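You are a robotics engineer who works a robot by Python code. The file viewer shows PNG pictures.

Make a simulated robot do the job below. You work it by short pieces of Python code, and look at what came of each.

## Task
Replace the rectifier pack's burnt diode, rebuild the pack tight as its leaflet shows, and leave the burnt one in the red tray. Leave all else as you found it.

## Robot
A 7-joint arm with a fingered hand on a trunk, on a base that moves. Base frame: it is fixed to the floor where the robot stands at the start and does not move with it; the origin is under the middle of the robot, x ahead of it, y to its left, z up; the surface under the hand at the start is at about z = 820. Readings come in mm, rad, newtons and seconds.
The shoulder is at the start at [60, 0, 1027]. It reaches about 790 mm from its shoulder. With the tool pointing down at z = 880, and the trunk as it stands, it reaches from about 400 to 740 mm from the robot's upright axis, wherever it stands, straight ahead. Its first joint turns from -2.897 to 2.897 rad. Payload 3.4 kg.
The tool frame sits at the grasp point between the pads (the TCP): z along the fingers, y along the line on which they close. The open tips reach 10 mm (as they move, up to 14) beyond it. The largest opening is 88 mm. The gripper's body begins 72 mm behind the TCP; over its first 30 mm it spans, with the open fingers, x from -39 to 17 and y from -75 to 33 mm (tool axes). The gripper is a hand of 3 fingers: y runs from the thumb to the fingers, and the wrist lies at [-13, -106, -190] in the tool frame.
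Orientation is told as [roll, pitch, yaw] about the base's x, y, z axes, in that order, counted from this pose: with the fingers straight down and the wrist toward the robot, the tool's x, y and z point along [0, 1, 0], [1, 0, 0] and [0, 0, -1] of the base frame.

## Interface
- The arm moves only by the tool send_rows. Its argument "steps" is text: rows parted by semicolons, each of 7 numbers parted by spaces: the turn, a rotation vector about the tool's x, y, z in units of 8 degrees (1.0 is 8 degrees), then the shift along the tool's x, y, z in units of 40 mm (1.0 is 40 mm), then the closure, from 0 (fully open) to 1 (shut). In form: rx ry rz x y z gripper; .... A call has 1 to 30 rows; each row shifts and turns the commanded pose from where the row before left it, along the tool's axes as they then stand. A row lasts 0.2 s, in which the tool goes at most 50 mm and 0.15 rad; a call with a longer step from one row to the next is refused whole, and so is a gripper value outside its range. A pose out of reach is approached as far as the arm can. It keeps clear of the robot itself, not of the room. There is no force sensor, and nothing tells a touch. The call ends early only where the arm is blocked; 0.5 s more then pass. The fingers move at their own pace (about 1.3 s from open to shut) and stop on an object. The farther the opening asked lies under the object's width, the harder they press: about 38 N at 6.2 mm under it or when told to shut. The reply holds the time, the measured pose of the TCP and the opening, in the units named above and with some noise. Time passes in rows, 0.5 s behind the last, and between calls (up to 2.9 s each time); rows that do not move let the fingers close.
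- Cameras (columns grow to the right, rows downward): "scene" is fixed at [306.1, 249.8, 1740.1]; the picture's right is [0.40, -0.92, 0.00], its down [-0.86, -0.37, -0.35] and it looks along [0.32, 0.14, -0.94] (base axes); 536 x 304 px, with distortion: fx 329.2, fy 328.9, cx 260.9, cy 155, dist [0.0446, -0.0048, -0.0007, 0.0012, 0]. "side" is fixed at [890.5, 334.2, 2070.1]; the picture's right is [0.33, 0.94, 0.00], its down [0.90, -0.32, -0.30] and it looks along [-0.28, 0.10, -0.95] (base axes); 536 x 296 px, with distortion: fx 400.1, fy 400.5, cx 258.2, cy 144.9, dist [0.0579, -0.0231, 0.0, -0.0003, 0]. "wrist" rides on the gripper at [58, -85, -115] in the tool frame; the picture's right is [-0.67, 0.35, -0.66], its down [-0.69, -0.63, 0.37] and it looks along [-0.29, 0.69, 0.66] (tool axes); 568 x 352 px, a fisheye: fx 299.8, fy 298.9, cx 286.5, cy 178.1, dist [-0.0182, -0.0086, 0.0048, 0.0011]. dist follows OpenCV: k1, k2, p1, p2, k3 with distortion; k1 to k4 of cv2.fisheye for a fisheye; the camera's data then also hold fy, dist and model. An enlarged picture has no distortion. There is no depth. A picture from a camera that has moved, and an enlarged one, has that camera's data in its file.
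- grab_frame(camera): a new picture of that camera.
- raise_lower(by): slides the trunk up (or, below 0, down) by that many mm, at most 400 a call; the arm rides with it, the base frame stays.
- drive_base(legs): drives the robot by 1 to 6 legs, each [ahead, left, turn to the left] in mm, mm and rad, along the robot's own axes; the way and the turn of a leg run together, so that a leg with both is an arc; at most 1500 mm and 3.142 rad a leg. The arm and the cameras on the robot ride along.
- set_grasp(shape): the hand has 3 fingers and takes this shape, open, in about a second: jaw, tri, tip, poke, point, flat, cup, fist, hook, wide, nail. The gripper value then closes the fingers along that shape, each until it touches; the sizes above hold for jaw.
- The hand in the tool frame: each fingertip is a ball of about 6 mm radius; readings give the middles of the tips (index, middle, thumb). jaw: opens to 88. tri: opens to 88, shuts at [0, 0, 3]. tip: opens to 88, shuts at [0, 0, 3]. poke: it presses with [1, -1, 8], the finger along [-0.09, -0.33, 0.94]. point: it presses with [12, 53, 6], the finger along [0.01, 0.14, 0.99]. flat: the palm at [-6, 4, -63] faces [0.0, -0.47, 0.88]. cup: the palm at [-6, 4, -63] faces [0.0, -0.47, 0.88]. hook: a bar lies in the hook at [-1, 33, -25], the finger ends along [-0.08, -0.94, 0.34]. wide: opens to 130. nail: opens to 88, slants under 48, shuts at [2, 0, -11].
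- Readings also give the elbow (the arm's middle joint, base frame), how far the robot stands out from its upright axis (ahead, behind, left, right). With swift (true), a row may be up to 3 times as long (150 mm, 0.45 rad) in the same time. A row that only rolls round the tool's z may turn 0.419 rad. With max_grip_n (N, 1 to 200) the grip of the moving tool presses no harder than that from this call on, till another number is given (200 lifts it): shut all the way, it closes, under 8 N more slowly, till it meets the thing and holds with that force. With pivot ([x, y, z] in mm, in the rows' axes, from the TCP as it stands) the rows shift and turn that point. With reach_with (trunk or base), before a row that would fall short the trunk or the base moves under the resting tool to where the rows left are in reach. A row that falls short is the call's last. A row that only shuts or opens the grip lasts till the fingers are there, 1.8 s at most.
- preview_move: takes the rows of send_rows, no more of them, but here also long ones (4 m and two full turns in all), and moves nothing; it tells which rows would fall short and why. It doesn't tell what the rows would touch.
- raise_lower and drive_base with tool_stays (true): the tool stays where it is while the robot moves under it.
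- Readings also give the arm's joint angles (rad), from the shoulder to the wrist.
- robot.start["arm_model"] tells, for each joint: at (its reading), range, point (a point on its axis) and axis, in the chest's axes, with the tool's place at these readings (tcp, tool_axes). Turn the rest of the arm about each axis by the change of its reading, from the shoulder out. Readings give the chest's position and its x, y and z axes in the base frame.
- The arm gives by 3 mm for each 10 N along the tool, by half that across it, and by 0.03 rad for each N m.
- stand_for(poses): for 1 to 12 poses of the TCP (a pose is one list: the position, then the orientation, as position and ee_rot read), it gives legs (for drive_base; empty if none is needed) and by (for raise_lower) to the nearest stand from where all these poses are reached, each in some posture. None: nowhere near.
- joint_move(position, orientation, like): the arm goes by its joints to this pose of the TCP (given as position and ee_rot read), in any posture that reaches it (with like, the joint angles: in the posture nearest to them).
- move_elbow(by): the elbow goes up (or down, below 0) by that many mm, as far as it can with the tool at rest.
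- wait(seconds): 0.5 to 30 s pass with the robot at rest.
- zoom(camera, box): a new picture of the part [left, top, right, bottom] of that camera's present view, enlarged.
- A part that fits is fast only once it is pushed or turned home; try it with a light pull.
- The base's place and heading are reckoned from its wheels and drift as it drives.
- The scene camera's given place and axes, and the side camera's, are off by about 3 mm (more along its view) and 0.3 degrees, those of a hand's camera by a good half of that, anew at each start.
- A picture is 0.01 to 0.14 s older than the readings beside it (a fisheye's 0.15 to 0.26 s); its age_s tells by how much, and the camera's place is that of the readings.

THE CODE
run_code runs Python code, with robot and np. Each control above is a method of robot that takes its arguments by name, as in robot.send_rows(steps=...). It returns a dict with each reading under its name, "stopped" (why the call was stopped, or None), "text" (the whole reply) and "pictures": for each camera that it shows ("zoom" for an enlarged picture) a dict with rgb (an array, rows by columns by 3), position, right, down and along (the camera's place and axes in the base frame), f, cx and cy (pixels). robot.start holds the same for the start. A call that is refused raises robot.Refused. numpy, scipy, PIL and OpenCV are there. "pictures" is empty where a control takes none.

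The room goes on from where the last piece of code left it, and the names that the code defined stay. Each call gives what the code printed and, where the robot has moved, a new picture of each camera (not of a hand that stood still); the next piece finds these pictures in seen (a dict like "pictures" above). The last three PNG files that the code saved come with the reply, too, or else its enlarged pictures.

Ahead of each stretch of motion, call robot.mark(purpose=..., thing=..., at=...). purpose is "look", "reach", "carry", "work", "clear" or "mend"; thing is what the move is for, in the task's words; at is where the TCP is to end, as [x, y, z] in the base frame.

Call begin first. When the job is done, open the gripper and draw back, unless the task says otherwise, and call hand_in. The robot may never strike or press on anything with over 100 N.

Request:
begin()

```text
The code runs in /workdir/runs/start0.
t: 0.0
position: [422.7, 194.8, 1100.4]
ee_rot: [0.0, -0.001, -0.001]
width: 87.5
shape: jaw
fingertips: [[4.8, 48.9, 2.3], [-9.3, 50.5, 3.2], [-0.3, -50.1, 1.0]]
joint angles: [-0.562, -0.122, 0.045, 1.799, -0.428, 0.958, 0.766]
elbow: [62.4, 2.9, 1290.7]
trunk travel left (down, up): [-500.0, 90.0]
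robot x, y, heading: [-2.1, -0.2, -0.004]
stands out: [487.0, 245.0, 272.0, 236.0]
chest position: [-2.4, 1.1, 1027.0]
chest axes: [[1.0, 0.0, 0.0006], [0.0, 1.0, -0.0008], [-0.0006, 0.0008, 1.0]]
at 0 s; pictures: scene, wrist, side
```

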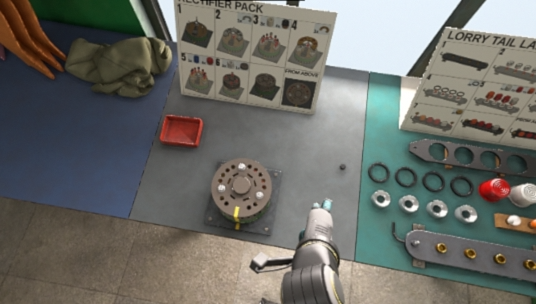

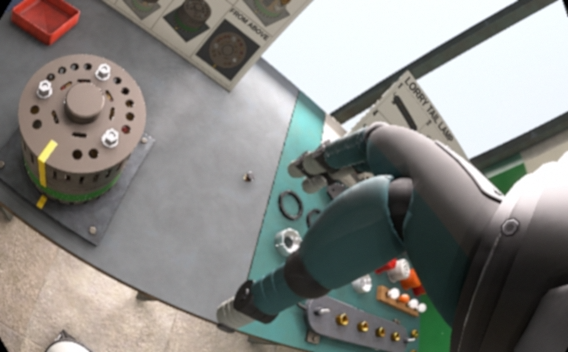

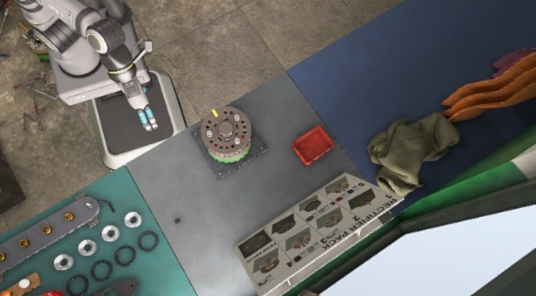

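```python
from PIL import Image
import cv2, json
def save(p,name):
    Image.fromarray(p['rgb']).save(name)
def Z(cam,box,name=None):
    r=robot.zoom(camera=cam,box=box)
    p=r['pictures']['zoom']
    if name: save(p,name)
    return p
print({k:v for k,v in robot.start.items() if k not in('pictures','text')})
p1=Z('scene',[170,0,260,60],'a.png')
p2=Z('scene',[250,0,340,60],'b.png')
p3=Z('scene',[170,50,260,110],'c.png')
print(p1['rgb'].shape,{k:v for k,v in p1.items() if k!='rgb'})
```

```text
{'stopped': None, 't': 0.0, 'position': [422.7, 194.8, 1100.4], 'ee_rot': [0.0, -0.001, -0.001], 'width': 87.5, 'shape': 'jaw', 'fingertips': [[4.8, 48.9, 2.3], [-9.3, 50.5, 3.2], [-0.3, -50.1, 1.0]], 'joint angles': [-0.562, -0.122, 0.045, 1.799, -0.428, 0.958, 0.766], 'elbow': [62.4, 2.9, 1290.7], 'trunk travel left (down, up)': [-500.0, 90.0], 'robot x, y, heading': [-2.1, -0.2, -0.004], 'stands out': [487.0, 245.0, 272.0, 236.0], 'chest position': [-2.4, 1.1, 1027.0], 'chest axes': [[1.0, 0.0, 0.0006], [0.0, 1.0, -0.0008], [-0.0006, 0.0008, 1.0]], 'arm_model': {'at': [-0.56182, -0.12252, 0.0459, 1.79856, -0.42726, 0.95731, 0.7662], 'range': [[-2.86234, 2.86234], [-1.46608, 2.05949], [-2.56563, 2.56563], [0.03491, 2.56563], [-2.86234, 2.86234], [-2.00713, 2.00713], [-3.00197, 3.00197]], 'point': [[60.5, -0.7, -153.2], [60.6, -0.8, 0.3], [52.5, -5.9, 77.9], [61.7, 1.5, 262.9], [145.8, 60.0, 286.5], [318.3, 179.8, 264.3], [360.4, 179.8, 208.4]], 'axis': [[-0.0006, 0.0008, -1.0], [-0.5327, 0.8463, 0.001], [-0.1029, -0.0659, 0.9925], [-0.5706, 0.8212, -0.0046], [0.8169, 0.567, -0.1052], [-0.554, 0.7209, -0.4163], [0.6013, 0.0007, -0.799]], 'slides': [False, False, False, False, False, False, False], 'tcp': [424.1, 192.6, 74.4], 'tool_axes': [[0.0, 1.0, 0.0008], [1.0, 0.0, -0.0007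], [-0.0007, 0.0008, -1.0]]}}
(306, 536, 3) {'position': array([ 306.1,  249.8, 1740.1]), 'right': array([ 0.3965, -0.918 ,  0.    ]), 'down': array([-0.8615, -0.3721, -0.3455]), 'along': array([ 0.3172,  0.137 , -0.9384]), 'f': 1710.4, 'cx': 505.1, 'cy': 796.7, 'age_s': 0.131}
at 0 s; pictures: a.png, b.png, c.png
```

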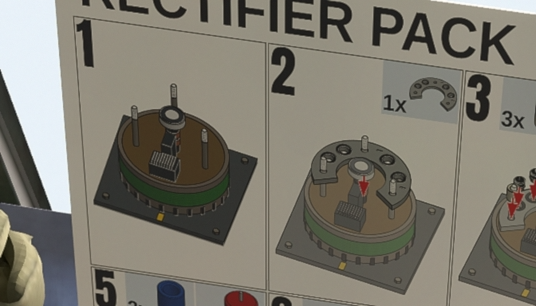

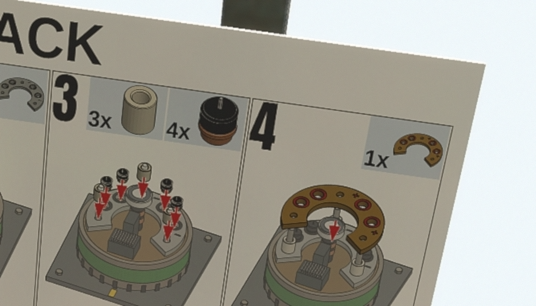

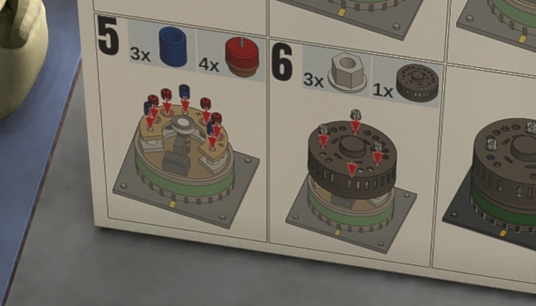

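```python
def up(p,name,k=2):
    im=Image.fromarray(p['rgb']); im=im.resize((im.width*k,im.height*k),Image.LANCZOS); im.save(name)
p1=Z('scene',[245,60,335,120]);up(p1,'a.png')
p2=Z('scene',[196,150,286,240]);up(p2,'b.png')
p3=Z('side',[185,100,275,180]);up(p3,'c.png')
print(p2['rgb'].shape,p3['rgb'].shape)
```

```text
(306, 536, 3) (294, 536, 3)
at 0 s; pictures: a.png, b.png, c.png
```

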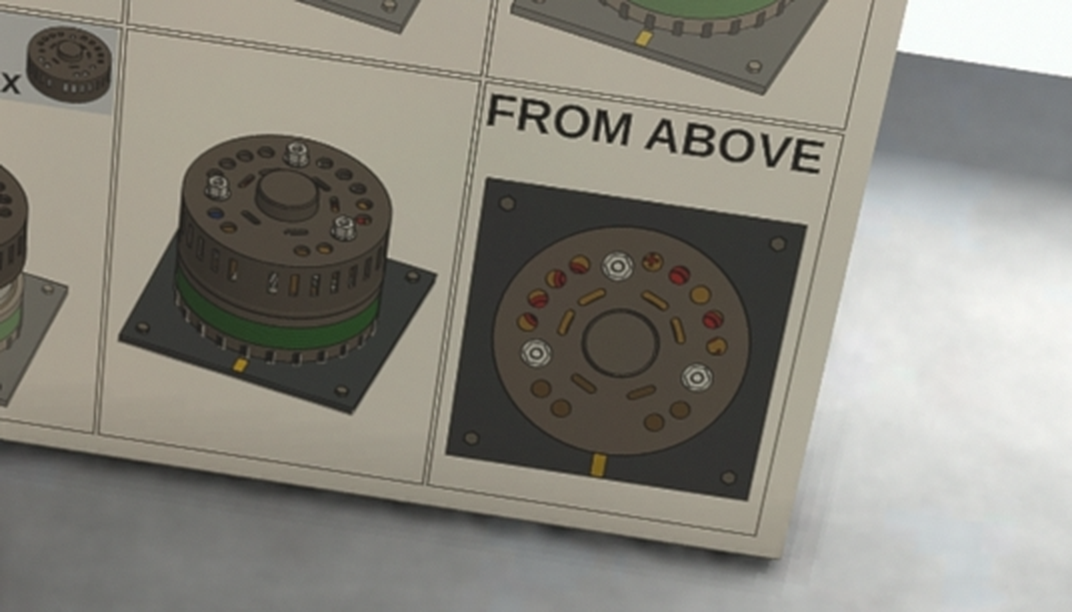

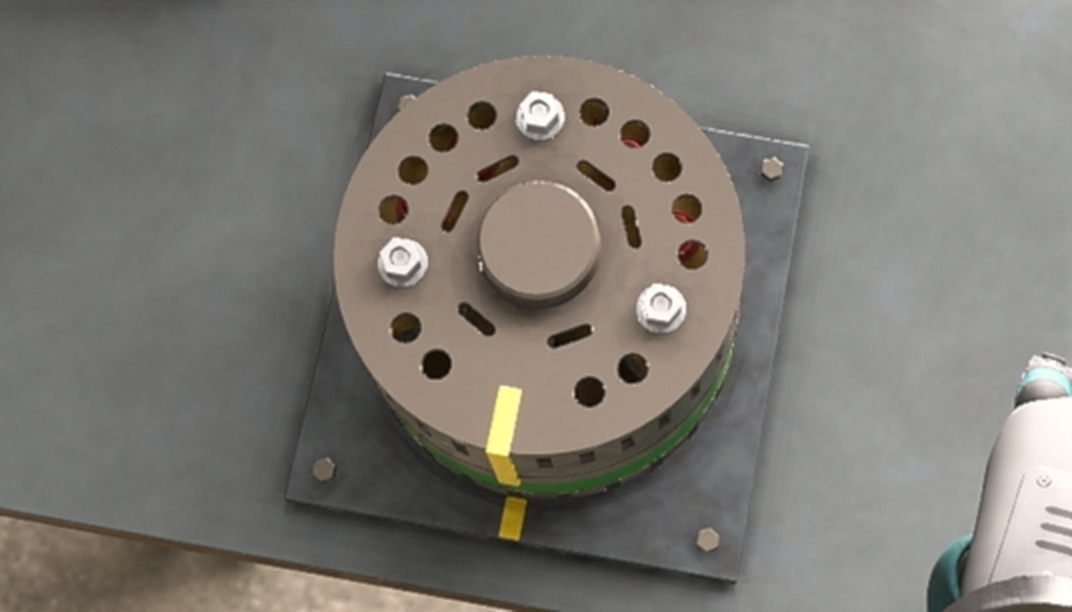

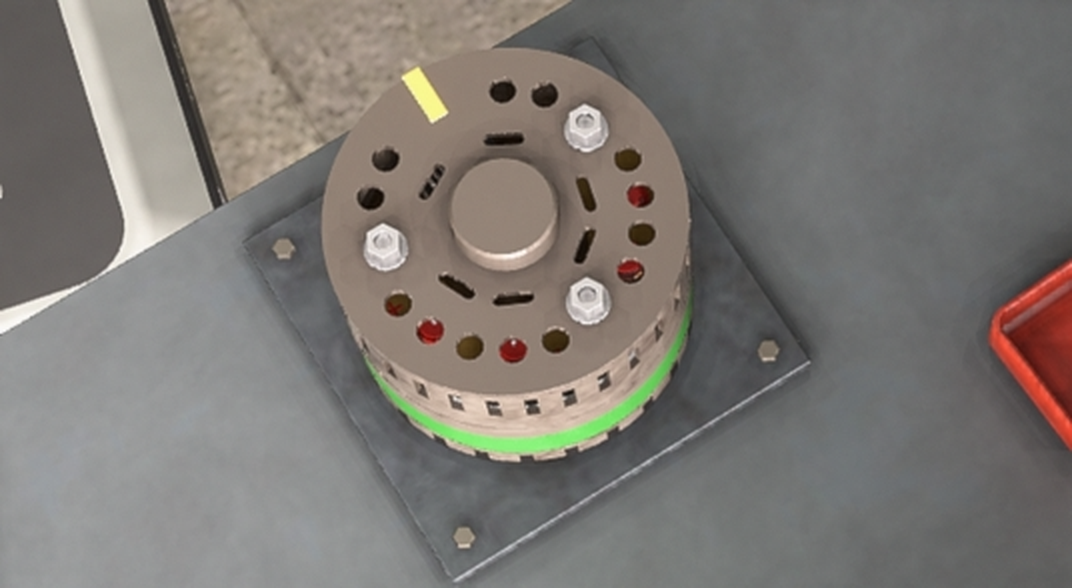

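```python
p1=Z('scene',[327,157,357,177]);up(p1,'a.png')
p2=Z('side',[163,211,193,231]);up(p2,'b.png')
p3=Z('wrist',[228,162,268,192]);up(p3,'c.png')
for p in(p1,p2,p3):print({k:v for k,v in p.items() if k!='rgb'})
```

```text
{'position': array([ 306.1,  249.8, 1740.1]), 'right': array([ 0.3965, -0.918 ,  0.    ]), 'down': array([-0.8615, -0.3721, -0.3455]), 'along': array([ 0.3172,  0.137 , -0.9384]), 'f': 5049.1, 'cx': -970.7, 'cy': -30.7, 'age_s': 0.131}
{'position': array([ 890.5,  334.2, 2070.1]), 'right': array([0.3328, 0.943 , 0.    ]), 'down': array([ 0.9002, -0.3177, -0.2977]), 'along': array([-0.2807,  0.0991, -0.9547]), 'f': 5871.6, 'cx': 1439.6, 'cy': -964.0, 'age_s': 0.125}
{'position': array([ 338.5,  250.8, 1216.2]), 'right': array([ 0.3489, -0.669 ,  0.6563]), 'down': array([-0.6293, -0.6862, -0.3649]), 'along': array([ 0.6944, -0.2857, -0.6604]), 'f': 2118.9, 'cx': 558.8, 'cy': 291.4, 'age_s': 0.223}
at 0 s; pictures: a.png, b.png, c.png
```

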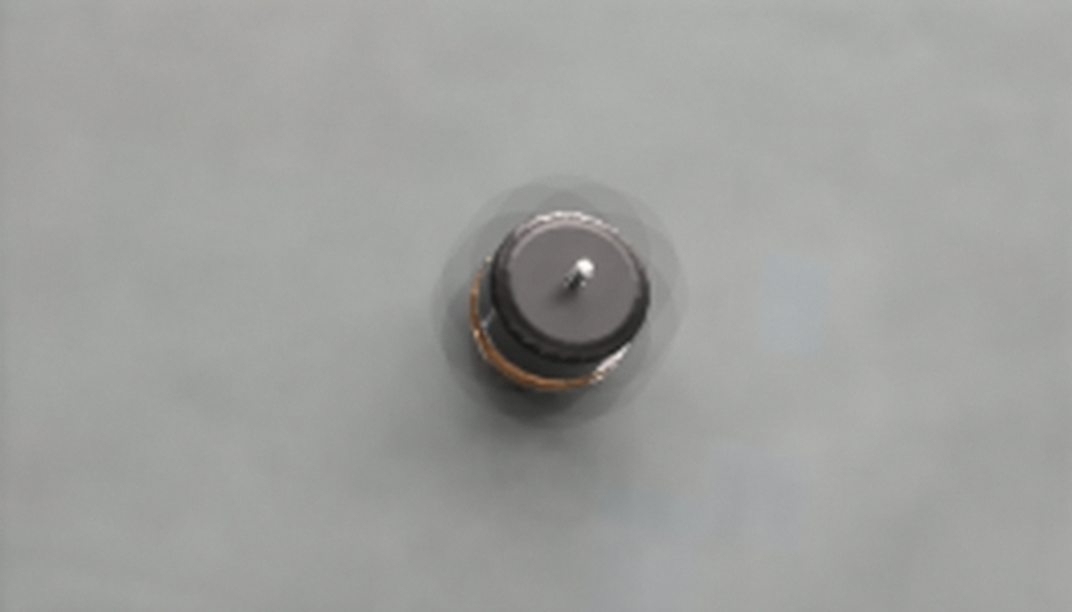

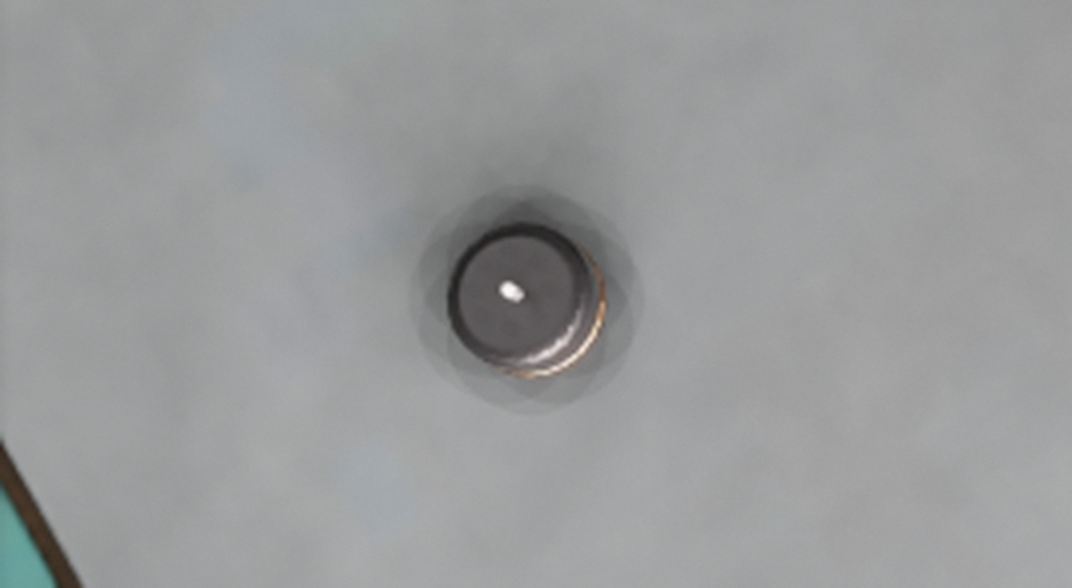

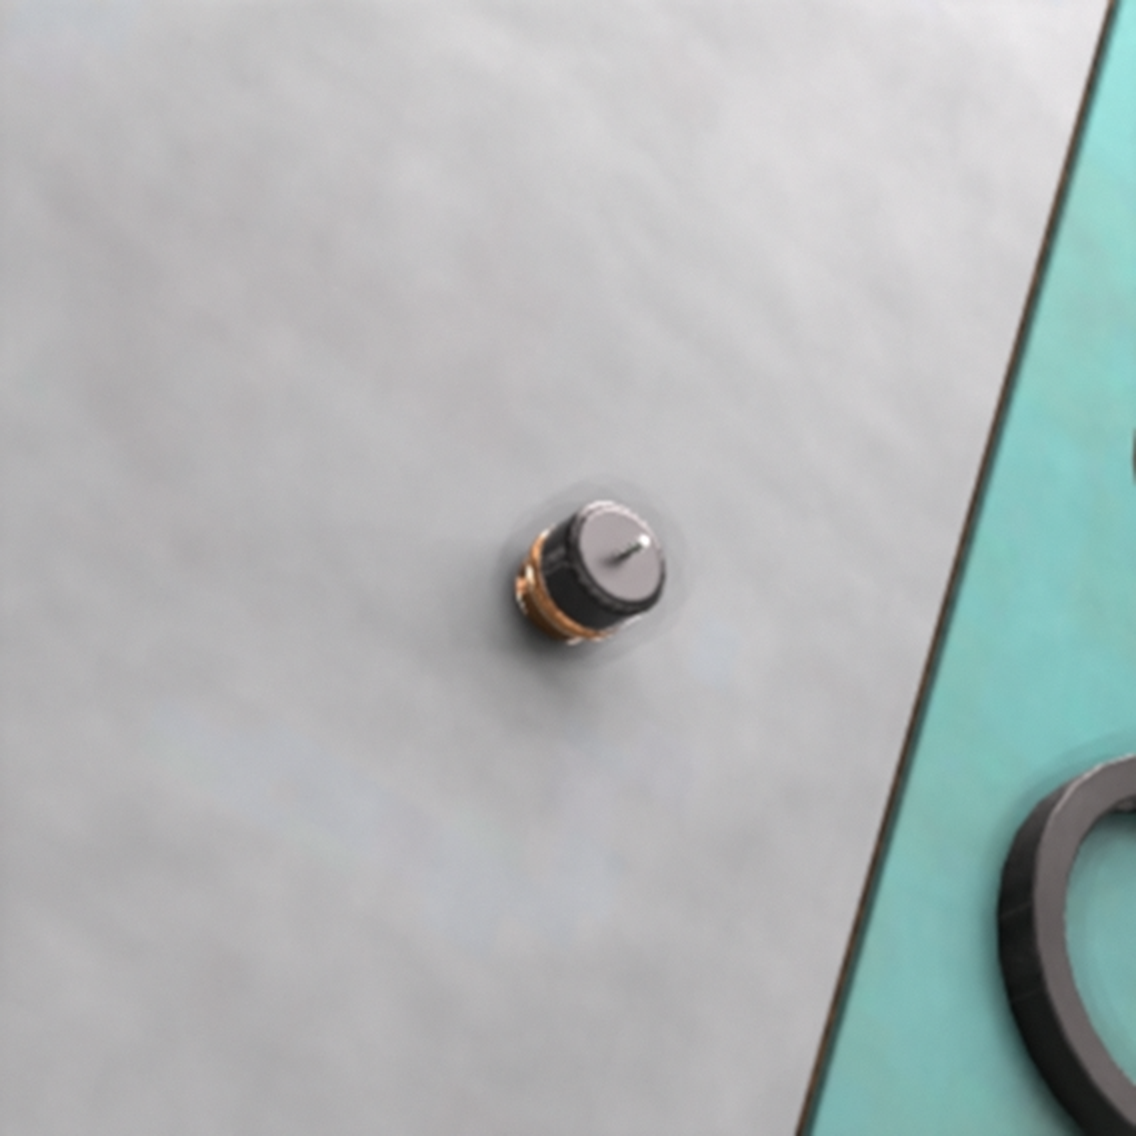

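```python
p1=Z('scene',[208,12,254,58]);up(p1,'a.png')
p2=Z('scene',[250,14,296,60]);up(p2,'b.png')
p3=Z('scene',[288,18,334,64]);up(p3,'c.png')
```

```text
at 0 s; pictures: a.png, b.png, c.png
```

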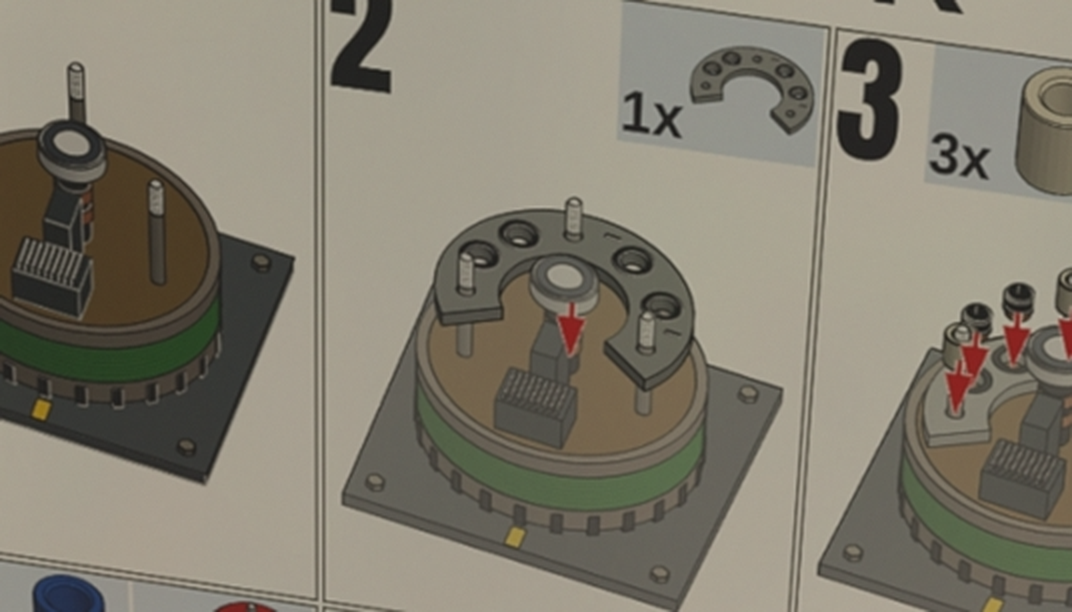

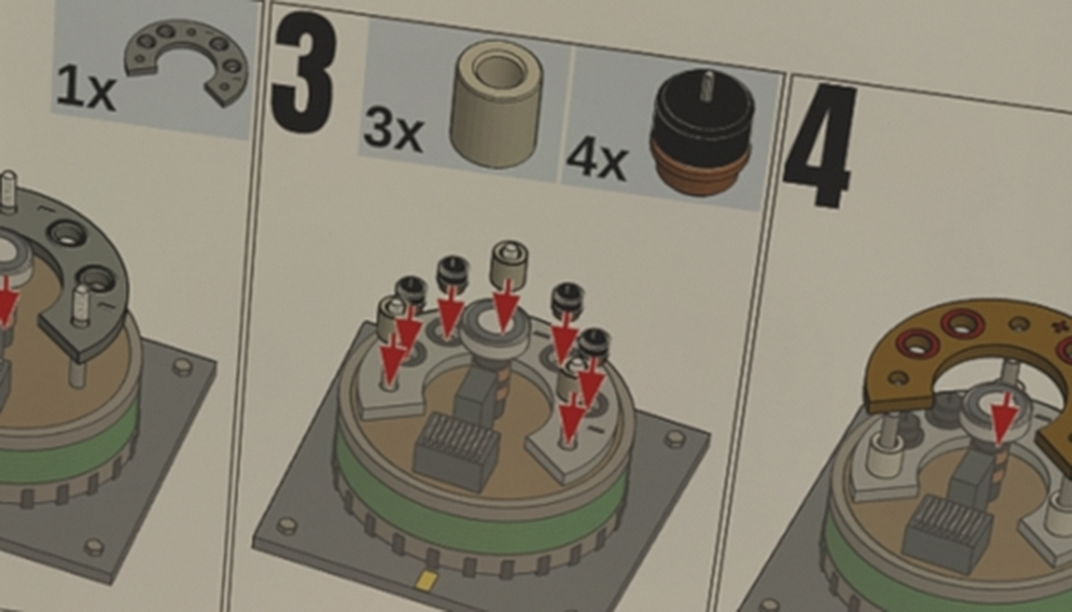

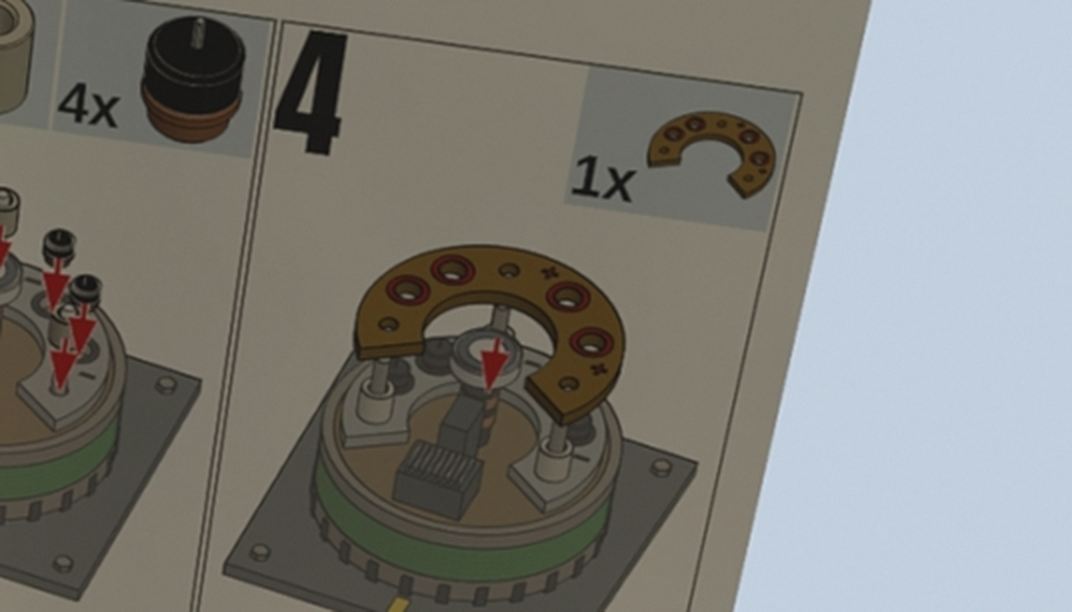

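```python
p1=Z('scene',[176,8,222,54]);up(p1,'a.png')
p2=Z('scene',[178,50,224,96]);up(p2,'b.png')
p3=Z('scene',[212,56,258,102]);up(p3,'c.png')
```

```text
at 0 s; pictures: a.png, b.png, c.png
```

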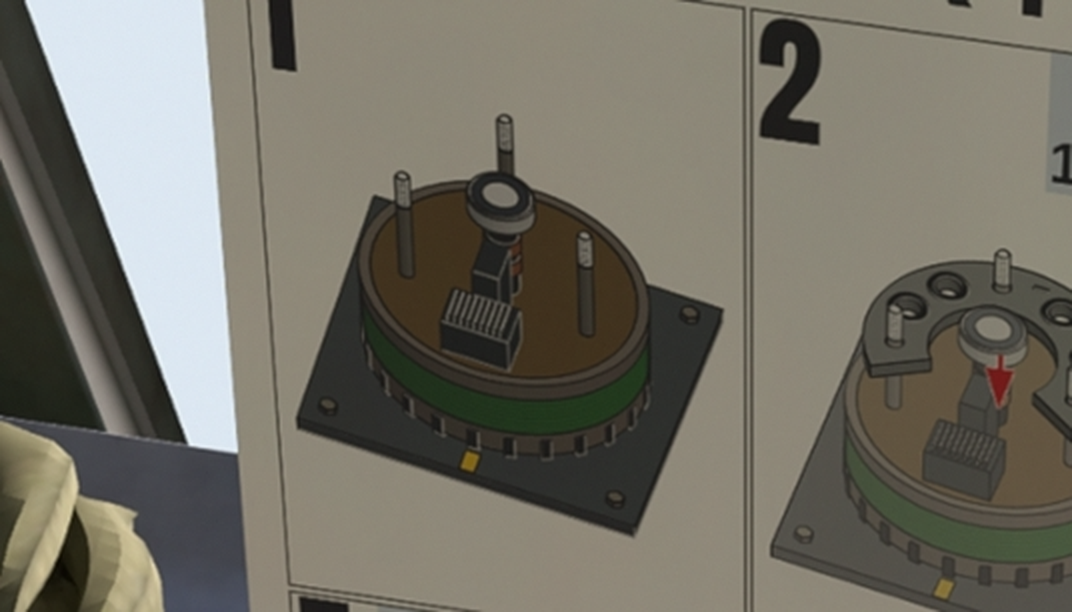

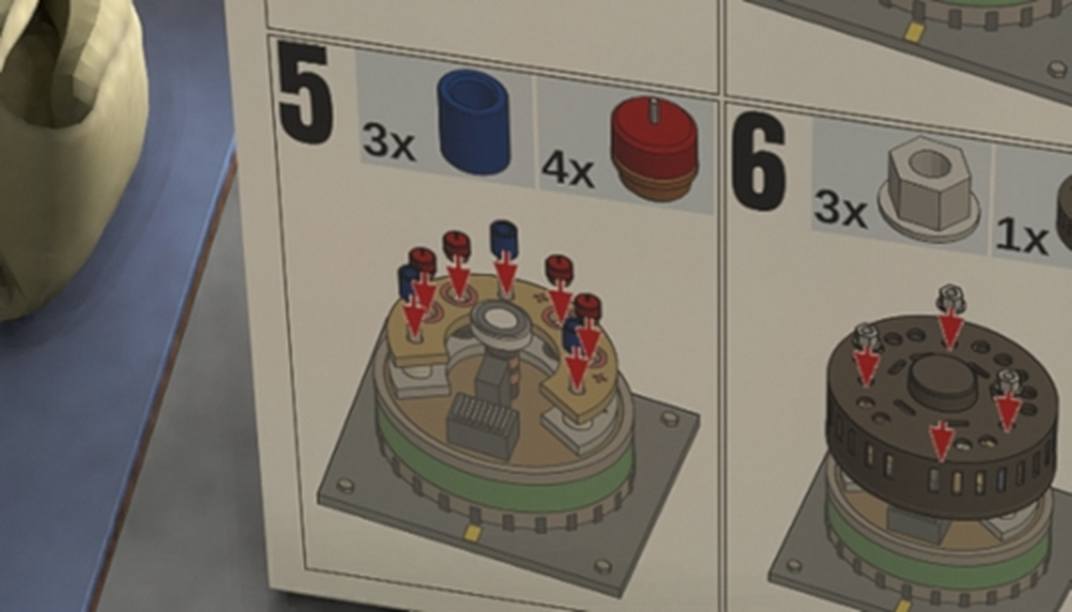

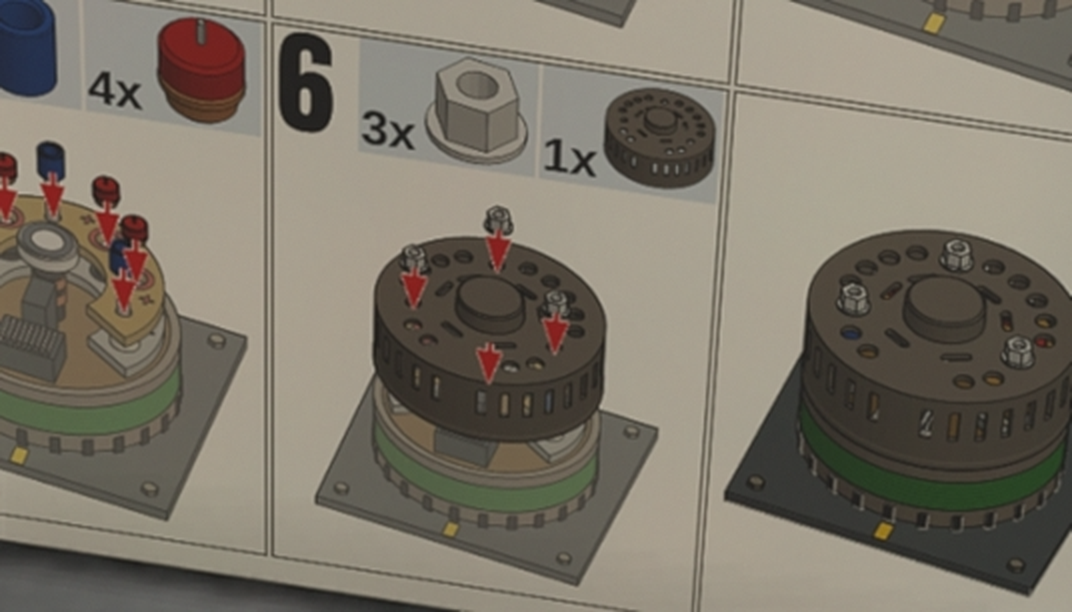

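```python
def ray(p,u,v):
    d=p['along']+p['right']*(u-p['cx'])/p['f']+p['down']*(v-p['cy'])/p['f']
    return np.array(p['position'],float),d/np.linalg.norm(d)
def proj(p,X):
    d=np.array(X,float)-p['position']
    z=d@p['along']
    return np.stack([p['cx']+p['f']*(d@p['right'])/z,p['cy']+p['f']*(d@p['down'])/z],-1)
def onz(p,u,v,z):
    o,d=ray(p,u,v); return o+d*(z-o[2])/d[2]
def tri(obs):
    A=np.zeros((3,3));b=np.zeros(3)
    for p,u,v in obs:
        o,d=ray(p,u,v);M=np.eye(3)-np.outer(d,d);A+=M;b+=M@o
    X=np.linalg.solve(A,b)
    res=[]
    for p,u,v in obs:
        o,d=ray(p,u,v);res.append(np.linalg.norm(np.cross(X-o,d)))
    return X,np.round(res,2)
def k2(u,v,k=2): return ((u+0.5)/k-0.5,(v+0.5)/k-0.5)
np.set_printoptions(precision=2,suppress=True)
S0=Z('scene',[206,155,276,215]);up(S0,'a.png')
D0=Z('side',[197,102,257,158]);up(D0,'b.png')
W0=Z('wrist',[10,45,160,195]);up(W0,'c.png')
for p in(S0,D0,W0):print(p['rgb'].shape,{k:v for k,v in p.items() if k!='rgb'})
```

```text
(306, 536, 3) {'position': array([ 306.1,  249.8, 1740.1]), 'right': array([ 0.4 , -0.92,  0.  ]), 'down': array([-0.86, -0.37, -0.35]), 'along': array([ 0.32,  0.14, -0.94]), 'f': 1680.8, 'cx': 369.4, 'cy': -0.1, 'age_s': 0.131}
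(294, 536, 3) {'position': array([ 890.5,  334.2, 2070.1]), 'right': array([0.33, 0.94, 0.  ]), 'down': array([ 0.9 , -0.32, -0.3 ]), 'along': array([-0.28,  0.1 , -0.95]), 'f': 2101.3, 'cx': 431.5, 'cy': 224.7, 'age_s': 0.125}
(568, 568, 3) {'position': array([ 338.5,  250.8, 1216.2]), 'right': array([ 0.35, -0.67,  0.66]), 'down': array([-0.63, -0.69, -0.36]), 'along': array([ 0.69, -0.29, -0.66]), 'f': 511.8, 'cx': 798.7, 'cy': 455.2, 'age_s': 0.223}
at 0 s; pictures: a.png, b.png, c.png
```

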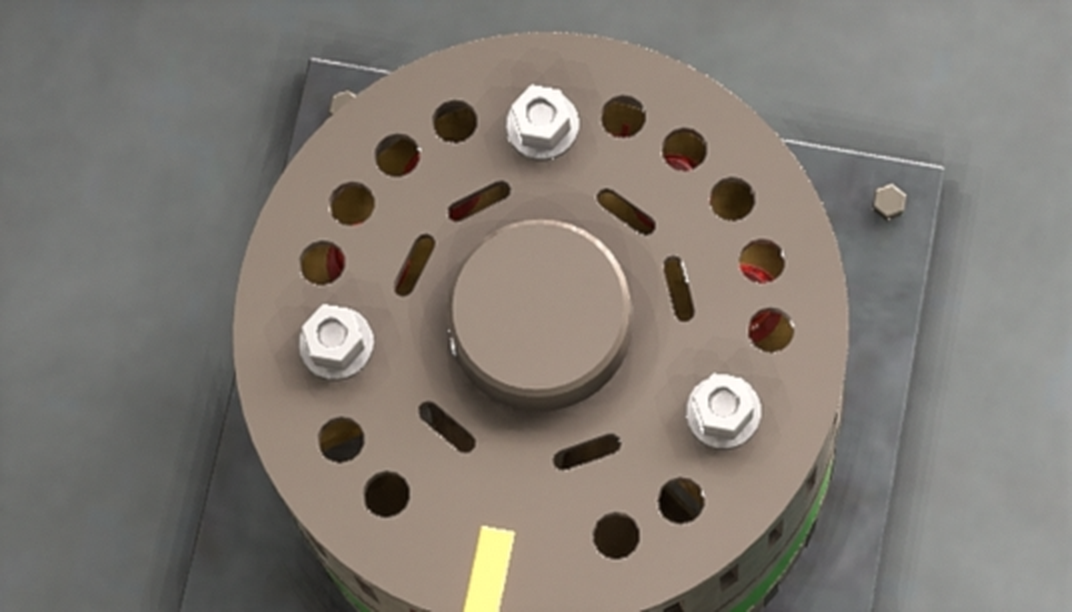

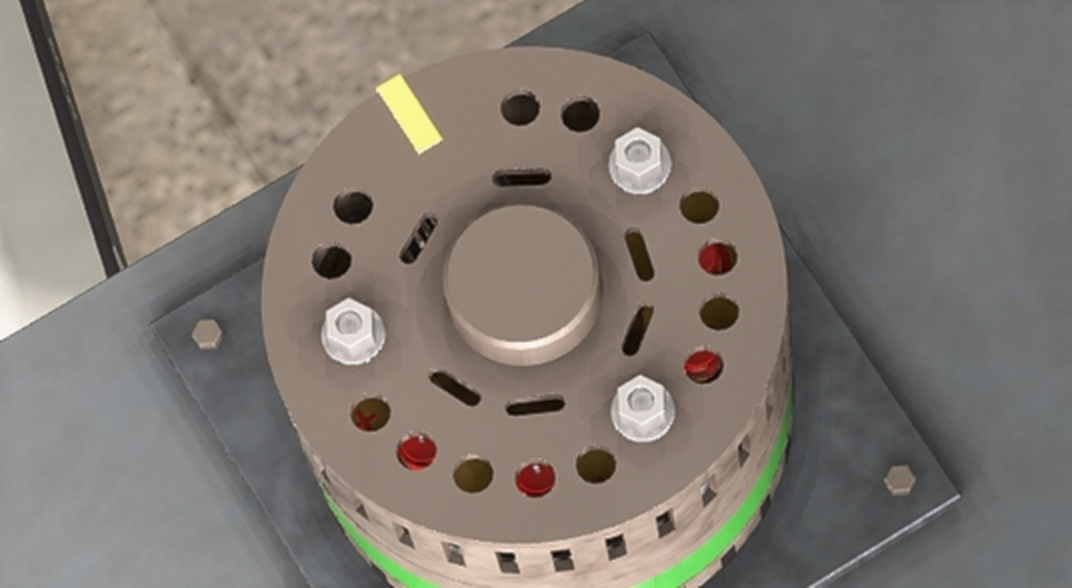

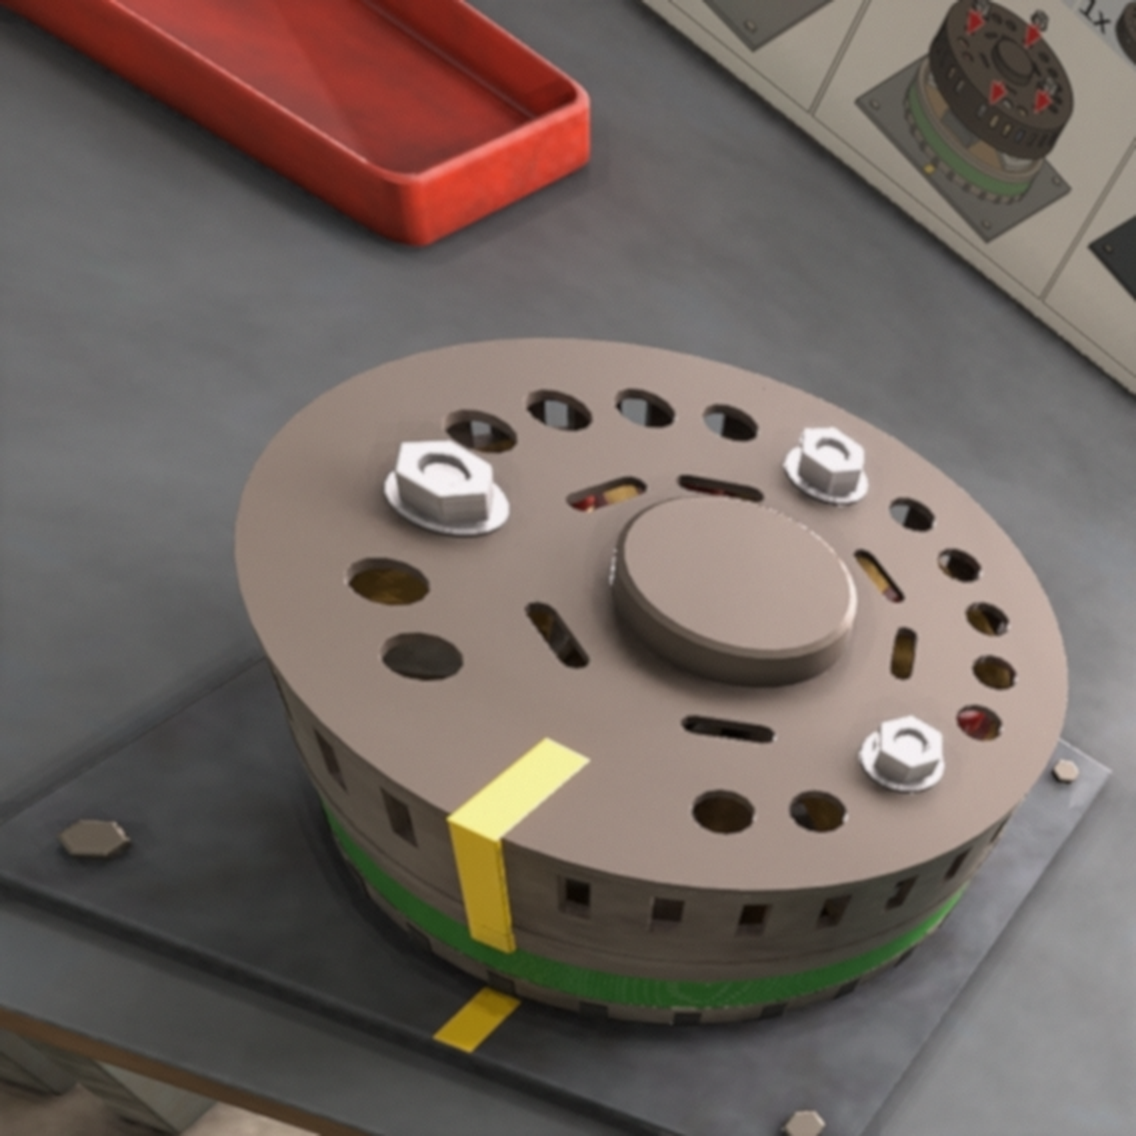

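```python
pts={
'nutL':[(332,331),(638,151),(445,467)],
'nutM':[(540,113),(641,400),(832,447)],
'nutR':[(722,402),(350,322),(910,739)],
'knob':[(541,303),(520,274),(737,574)],
'h1':[(341,440),(580,114),(388,581)],
'h2':[(387,494),(520,107),(422,656)],
'h3':[(616,535),(352,207),(723,811)],
'h4':[(681,500),(331,261),(818,811)],
'h5':[(771,330),(370,413),(979,722)],
'h6':[(761,261),(417,451),(994,672)],
'h7':[(732,199),(473,474),(987,619)],
'h8':[(684,149),(535,479),(959,565)],
'h9':[(623,116),(596,465),(912,514)],
'h10':[(455,120),(703,365),(730,422)],
'h11':[(397,155),(719,312),(644,408)],
'h12':[(352,203),(717,257),(559,410)],
'h13':[(322,262),(699,206),(481,430)],
'boltFR':[(890,201),(207,333),(1066,770)],
}
P0={}
for k,o in pts.items():
    obs=[(p,*k2(*uv)) for p,uv in zip((S0,D0,W0),o)]
    X,res=tri(obs);X2,r2=tri(obs[:2]);P0[k]=X
    print(k,X,res,X2,r2)
a=Z('scene',[327,157,357,177]);b=Z('side',[163,211,193,231]);c=Z('wrist',[228,162,268,192])
print('spare pin',tri([(a,*k2(584,268)),(b,*k2(508,289)),(c,*k2(643,541))]))
print('spare top',tri([(a,*k2(572,283)),(b,*k2(519,296)),(c,*k2(618,556))]))
```

```text
nutL [457.72 418.33 951.79] [3.69 1.77 5.37] [455.82 420.36 951.72] [1.02 1.02]
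nutM [527.94 395.33 952.58] [3.65 1.16 4.75] [526.44 397.55 950.3 ] [1.04 1.04]
nutR [478.81 325.23 953.59] [3.53 1.35 4.67] [477.33 327.38 950.26] [0.84 0.84]
knob [482.39 374.98 954.64] [2.77 1.39 4.1 ] [481.34 376.73 955.  ] [0.74 0.74]
h1 [436.64 407.15 940.05] [3.81 1.65 5.37] [434.57 409.19 939.37] [1.07 1.07]
h2 [428.97 391.28 940.48] [3.68 1.75 5.37] [426.94 393.35 939.77] [0.93 0.93]
h3 [441.68 336.48 941.64] [3.82 1.04 4.81] [439.89 338.58 938.9 ] [1.16 1.16]
h4 [455.37 325.7  942.07] [3.63 1.21 4.73] [453.76 327.82 939.12] [0.98 0.98]
h5 [502.26 322.53 942.2 ] [3.39 1.19 4.37] [501.05 324.58 939.05] [0.9 0.9]
h6 [517.37 331.54 941.93] [3.48 1.28 4.6 ] [516.18 333.72 939.04] [0.92 0.92]
h7 [529.09 344.38 941.68] [3.46 1.22 4.57] [527.95 346.57 939.26] [0.97 0.97]
h8 [536.33 360.44 941.46] [3.55 1.15 4.63] [535.14 362.64 939.34] [1.06 1.06]
h9 [538.25 377.89 941.3 ] [3.59 1.2  4.76] [536.98 380.12 939.52] [1.07 1.07]
h10 [520.62 415.96 940.99] [3.63 1.32 4.92] [519.13 418.08 940.36] [1.14 1.14]
h11 [506.98 425.46 940.4 ] [3.78 1.34 5.07] [505.29 427.6  939.56] [1.18 1.18]
h12 [491.28 430.3  940.51] [3.82 1.46 5.2 ] [489.49 432.4  939.96] [1.19 1.19]
h13 [474.85 430.57 940.39] [3.89 1.43 5.23] [472.94 432.63 939.72] [1.24 1.24]
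boltFR [ 496.73  294.48 1003.03] [28.5  10.03 21.27] [ 507.91  297.08 1060.3 ] [4.97 4.97]
spare pin (array([673.75, 149.72, 844.71]), array([1.97, 1.4 , 2.56]))
spare top (array([673.95, 149.77, 839.5 ]), array([1.88, 1.41, 2.54]))
at 0 s; pictures: 020_zoom.png, 021_zoom.png, 022_zoom.png
```

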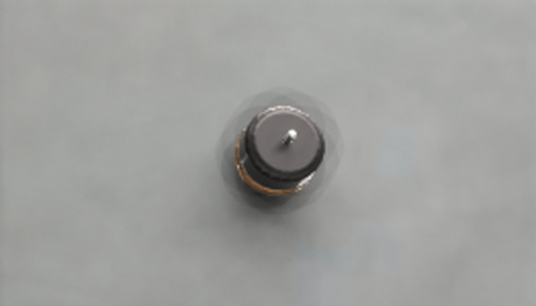

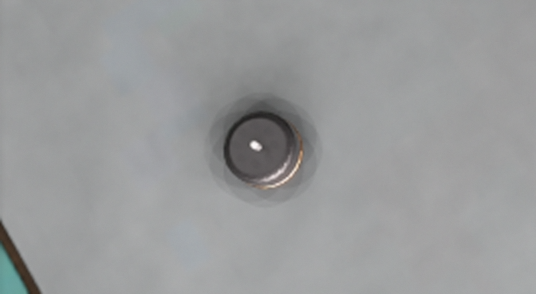

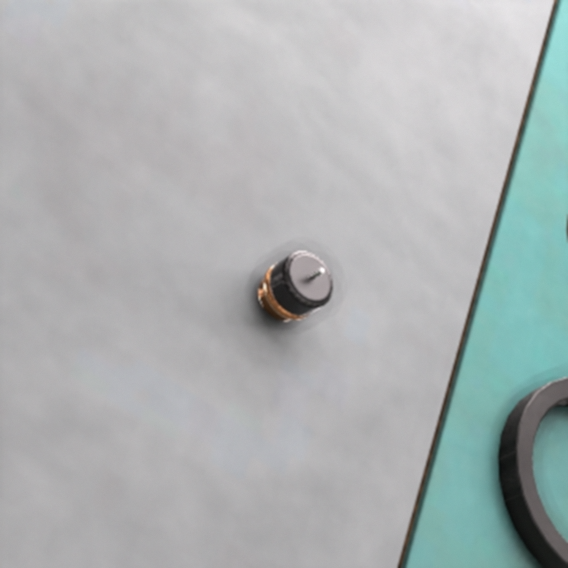

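```python
SA=Z('scene',[120,70,400,270]);up(SA,'a.png')
DA=Z('side',[130,60,410,290]);up(DA,'b.png')
for i in range(4):
    r=robot.grab_frame(camera='wrist')
    print(r['text'] if i==0 else '', r.get('position'),r.get('ee_rot'),r['pictures']['wrist']['position'])
print(r.keys())
print({k:v for k,v in r['pictures']['wrist'].items() if k!='rgb'})
```

```text
taken None None [ 338.5  250.8 1216.2]
 None None [ 338.5  250.8 1216.2]
 None None [ 338.5  250.8 1216.2]
 None None [ 338.5  250.8 1216.2]
dict_keys(['stopped', 'text', 'taken', 'pictures'])
{'position': array([ 338.5,  250.8, 1216.2]), 'right': array([ 0.35, -0.67,  0.66]), 'down': array([-0.63, -0.69, -0.36]), 'along': array([ 0.69, -0.29, -0.66]), 'f': 299.8, 'cx': 286.5, 'cy': 178.1, 'fy': 298.9, 'dist': array([-0.02, -0.01,  0.  ,  0.  ]), 'model': 'fisheye', 'age_s': 0.223}
at 0 s; pictures: a.png, b.png
```

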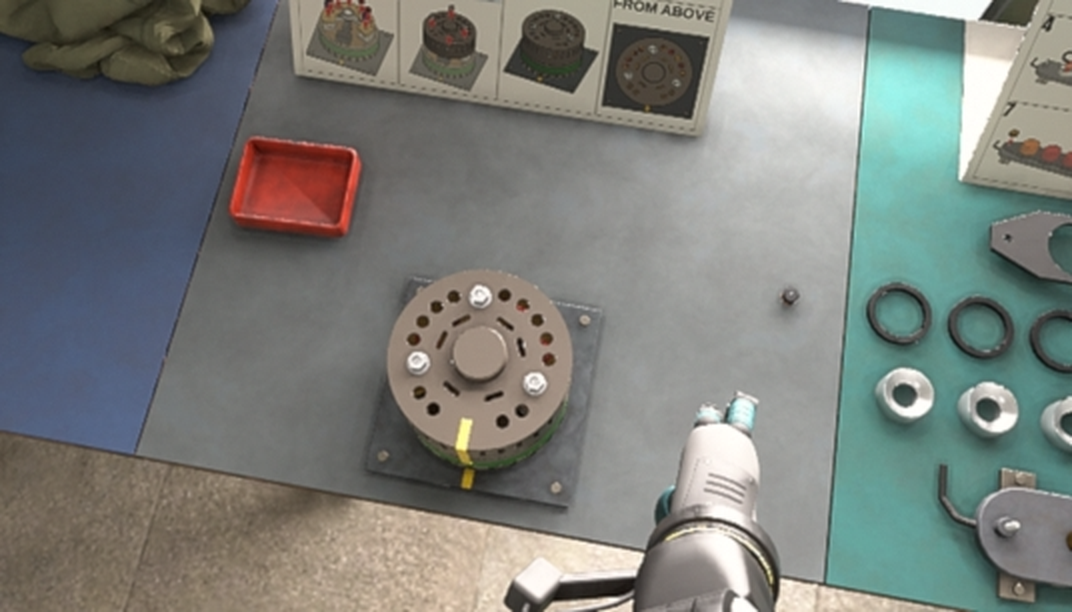

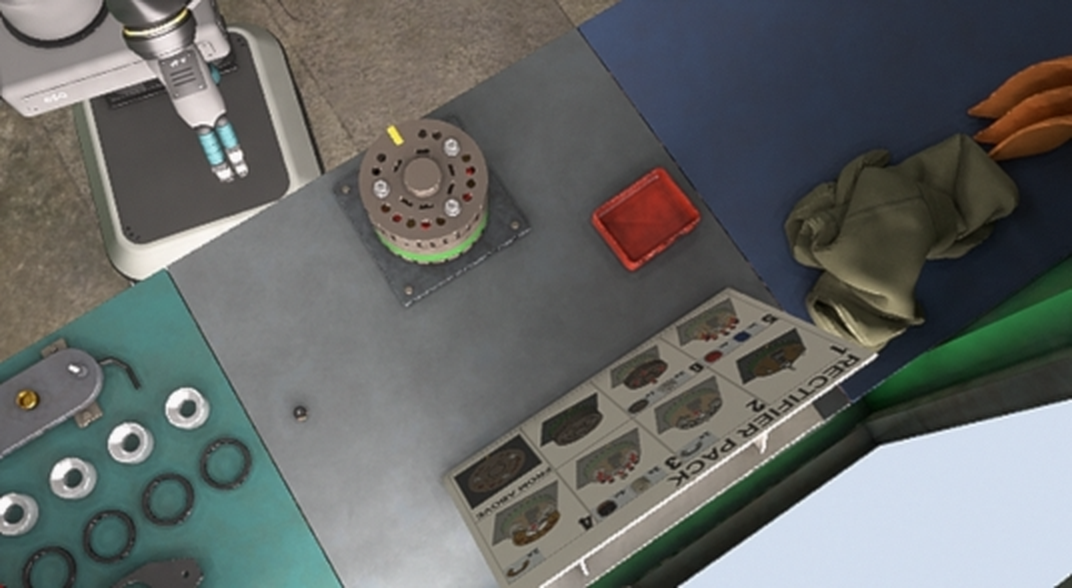

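```python
m={'benchFL':[(137,453),(578,28)],'benchFR':[(826,582),(166,267)],
'leafL':[(296,75),(729,288)],'leafR':[(697,133),(444,476)],
'trayFL':[(231,214),(661,167)],'trayFR':[(346,230),(591,213)],'trayBR':[(361,149),(631,269)],'trayBL':[(248,137),(701,216)],
'boltBR':[(585,320),(408,290)],'boltFR':[(556,487),(346,189)],'spare':[(790,294),(300,411)]}
for k,o in m.items():
    X,res=tri([(SA,*k2(*o[0])),(DA,*k2(*o[1]))]);print(k,X,res, onz(SA,*k2(*o[0]),820))
from scipy.spatial.transform import Rotation as Rot
AM=robot.start['arm_model']
q0=np.array(AM['at']);JP=np.array(AM['point']);JA=np.array(AM['axis']);JA/=np.linalg.norm(JA,axis=1)[:,None]
JR=np.array(AM['range']);T0=np.array(AM['tcp']);R0m=np.array(AM['tool_axes']).T
def rot(a,t):
    K=np.array([[0,-a[2],a[1]],[a[2],0,-a[0]],[-a[1],a[0],0]]);return np.eye(3)+np.sin(t)*K+(1-np.cos(t))*K@K
def fk(q,full=False):
    R=np.eye(3);t=np.zeros(3);ps=[];ax=[]
    for i in range(7):
        ps.append(R@JP[i]+t);ax.append(R@JA[i])
        Ri=rot(JA[i],q[i]-q0[i]);ti=JP[i]-Ri@JP[i]
        t=R@ti+t;R=R@Ri
    if full:return R@T0+t,R@R0m,np.array(ps),np.array(ax)
    return R@T0+t,R@R0m
RB=np.array([[0,1,0],[1,0,0],[0,0,-1.]]).T
def Rof(rpy): return Rot.from_euler('xyz',rpy).as_matrix()@RB
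def rpyof(R): return Rot.from_matrix(R@RB.T).as_euler('xyz')
print(fk(q0))
print(np.linalg.norm(JP[3]-JP[1]),np.linalg.norm(JP[5]-JP[3]),R0m.T@(JP[5]-T0),R0m.T@JA[6])
```

```text
benchFL [302.37 644.6  821.2 ] [0.48 0.48] [302.2  645.61 820.  ]
benchFR [442.69  39.28 821.81] [0.34 0.34] [442.98  38.52 820.  ]
leafL [702.86 694.12 826.77] [1.02 1.02] [705.62 698.49 820.  ]
leafR [800.76 290.11 833.02] [1.79 1.79] [807.59 292.48 820.  ]
trayFL [533.76 667.55 851.4 ] [0.85 0.85] [541.6  683.23 820.  ]
trayFR [562.03 560.96 851.96] [0.73 0.73] [571.39 571.38 820.  ]
trayBR [644.47 584.12 851.31] [1.8 1.8] [656.04 597.8  820.  ]
trayBL [610.95 689.9  855.07] [1.69 1.69] [622.67 709.19 820.  ]
boltBR [574.97 318.42 835.19] [1.59 1.59] [579.23 321.16 820.  ]
boltFR [423.16 283.79 833.81] [1.04 1.04] [424.78 285.35 820.  ]
spare [673.53 152.05 838.74] [0.85 0.85] [681.06 150.9  820.  ]
(array([424.1, 192.6,  74.4]), array([[ 0.,  1., -0.],
       [ 1.,  0.,  0.],
       [ 0., -0., -1.]]))
262.6123759459938 312.46825438754576 [ -12.65 -105.93 -189.84] [0.  0.6 0.8]
at 0 s; pictures: none, as the robot has not moved
```

```python
def row(R,dp,drot,g):
    # dp in base frame, drot rotvec in tool frame
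    s=R.T@dp/40.; t=np.array(drot)/np.radians(8)
    return ' '.join('%.5f'%x for x in (*t,*s))+' %.4f'%g
cur_p=np.array(robot.start['position']);cur_R=Rof(robot.start['ee_rot'])
def prev_roll(tgt,sgn,n=14):
    rows=[row(cur_R,np.array(tgt)-cur_p,[0,0,0],0)]
    for i in range(n): rows.append(row(cur_R,np.zeros(3),[0,0,sgn*np.radians(15)],0))
    return robot.preview_move(steps='; '.join(rows))
for tgt in ([450,0,857],[480,0,947]):
    for s in (1,-1):
        r=prev_roll(tgt,s);print(tgt,s,r['text'])
print(r.keys())
print(onz(DA,*k2(135,275),200),onz(DA,*k2(320,175),200),onz(DA,*k2(135,275),100),onz(DA,*k2(320,175),100))
p=Z('wrist',[200,120,400,340]);up(p,'a.png')
p=Z('side',[125,95,175,140]);up(p,'b.png')
p=Z('side',[0,0,200,180]);up(p,'c.png')
```

```text
[450, 0, 857] 1 every row is in reach
fingertips at the last pose, as now bent (base frame): [[406.0, 19.0, 856.0], [412.0, 31.0, 855.0], [494.0, -26.0, 857.0]]
[450, 0, 857] -1 every row is in reach
fingertips at the last pose, as now bent (base frame): [[411.0, -30.0, 856.0], [403.0, -19.0, 855.0], [494.0, 24.0, 857.0]]
[480, 0, 947] 1 would fall short: row 14, 15 (row 14: joint 6, 7 at its end (1 is at the shoulder); short by 2.0 mm and 0.209 rad; another posture of the arm reaches the last pose; with reach_with the robot looks for a place from which the rows are in reach)
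fingertips at the last pose, as now bent (base frame): [[436.0, 19.0, 946.0], [442.0, 32.0, 945.0], [524.0, -26.0, 947.0]]
[480, 0, 947] -1 would fall short: row 14, 15 (row 14: joint 6, 7 at its end (1 is at the shoulder); short by 2.0 mm and 0.122 rad; another posture of the arm reaches the last pose; with reach_with the robot looks for a place from which the rows are in reach)
fingertips at the last pose, as now bent (base frame): [[441.0, -30.0, 946.0], [433.0, -18.0, 945.0], [524.0, 24.0, 947.0]]
dict_keys(['stopped', 'text', 'would fall short', 'fingertips at the last pose, as now bent (base frame)', 'pictures'])
[ 215.43 -165.58  200.  ] [139.73 217.3  200.  ] [ 179.33 -192.3   100.  ] [ 99.58 211.05 100.  ]
at 0 s; pictures: scene, wrist, side, a.png, b.png, c.png
```

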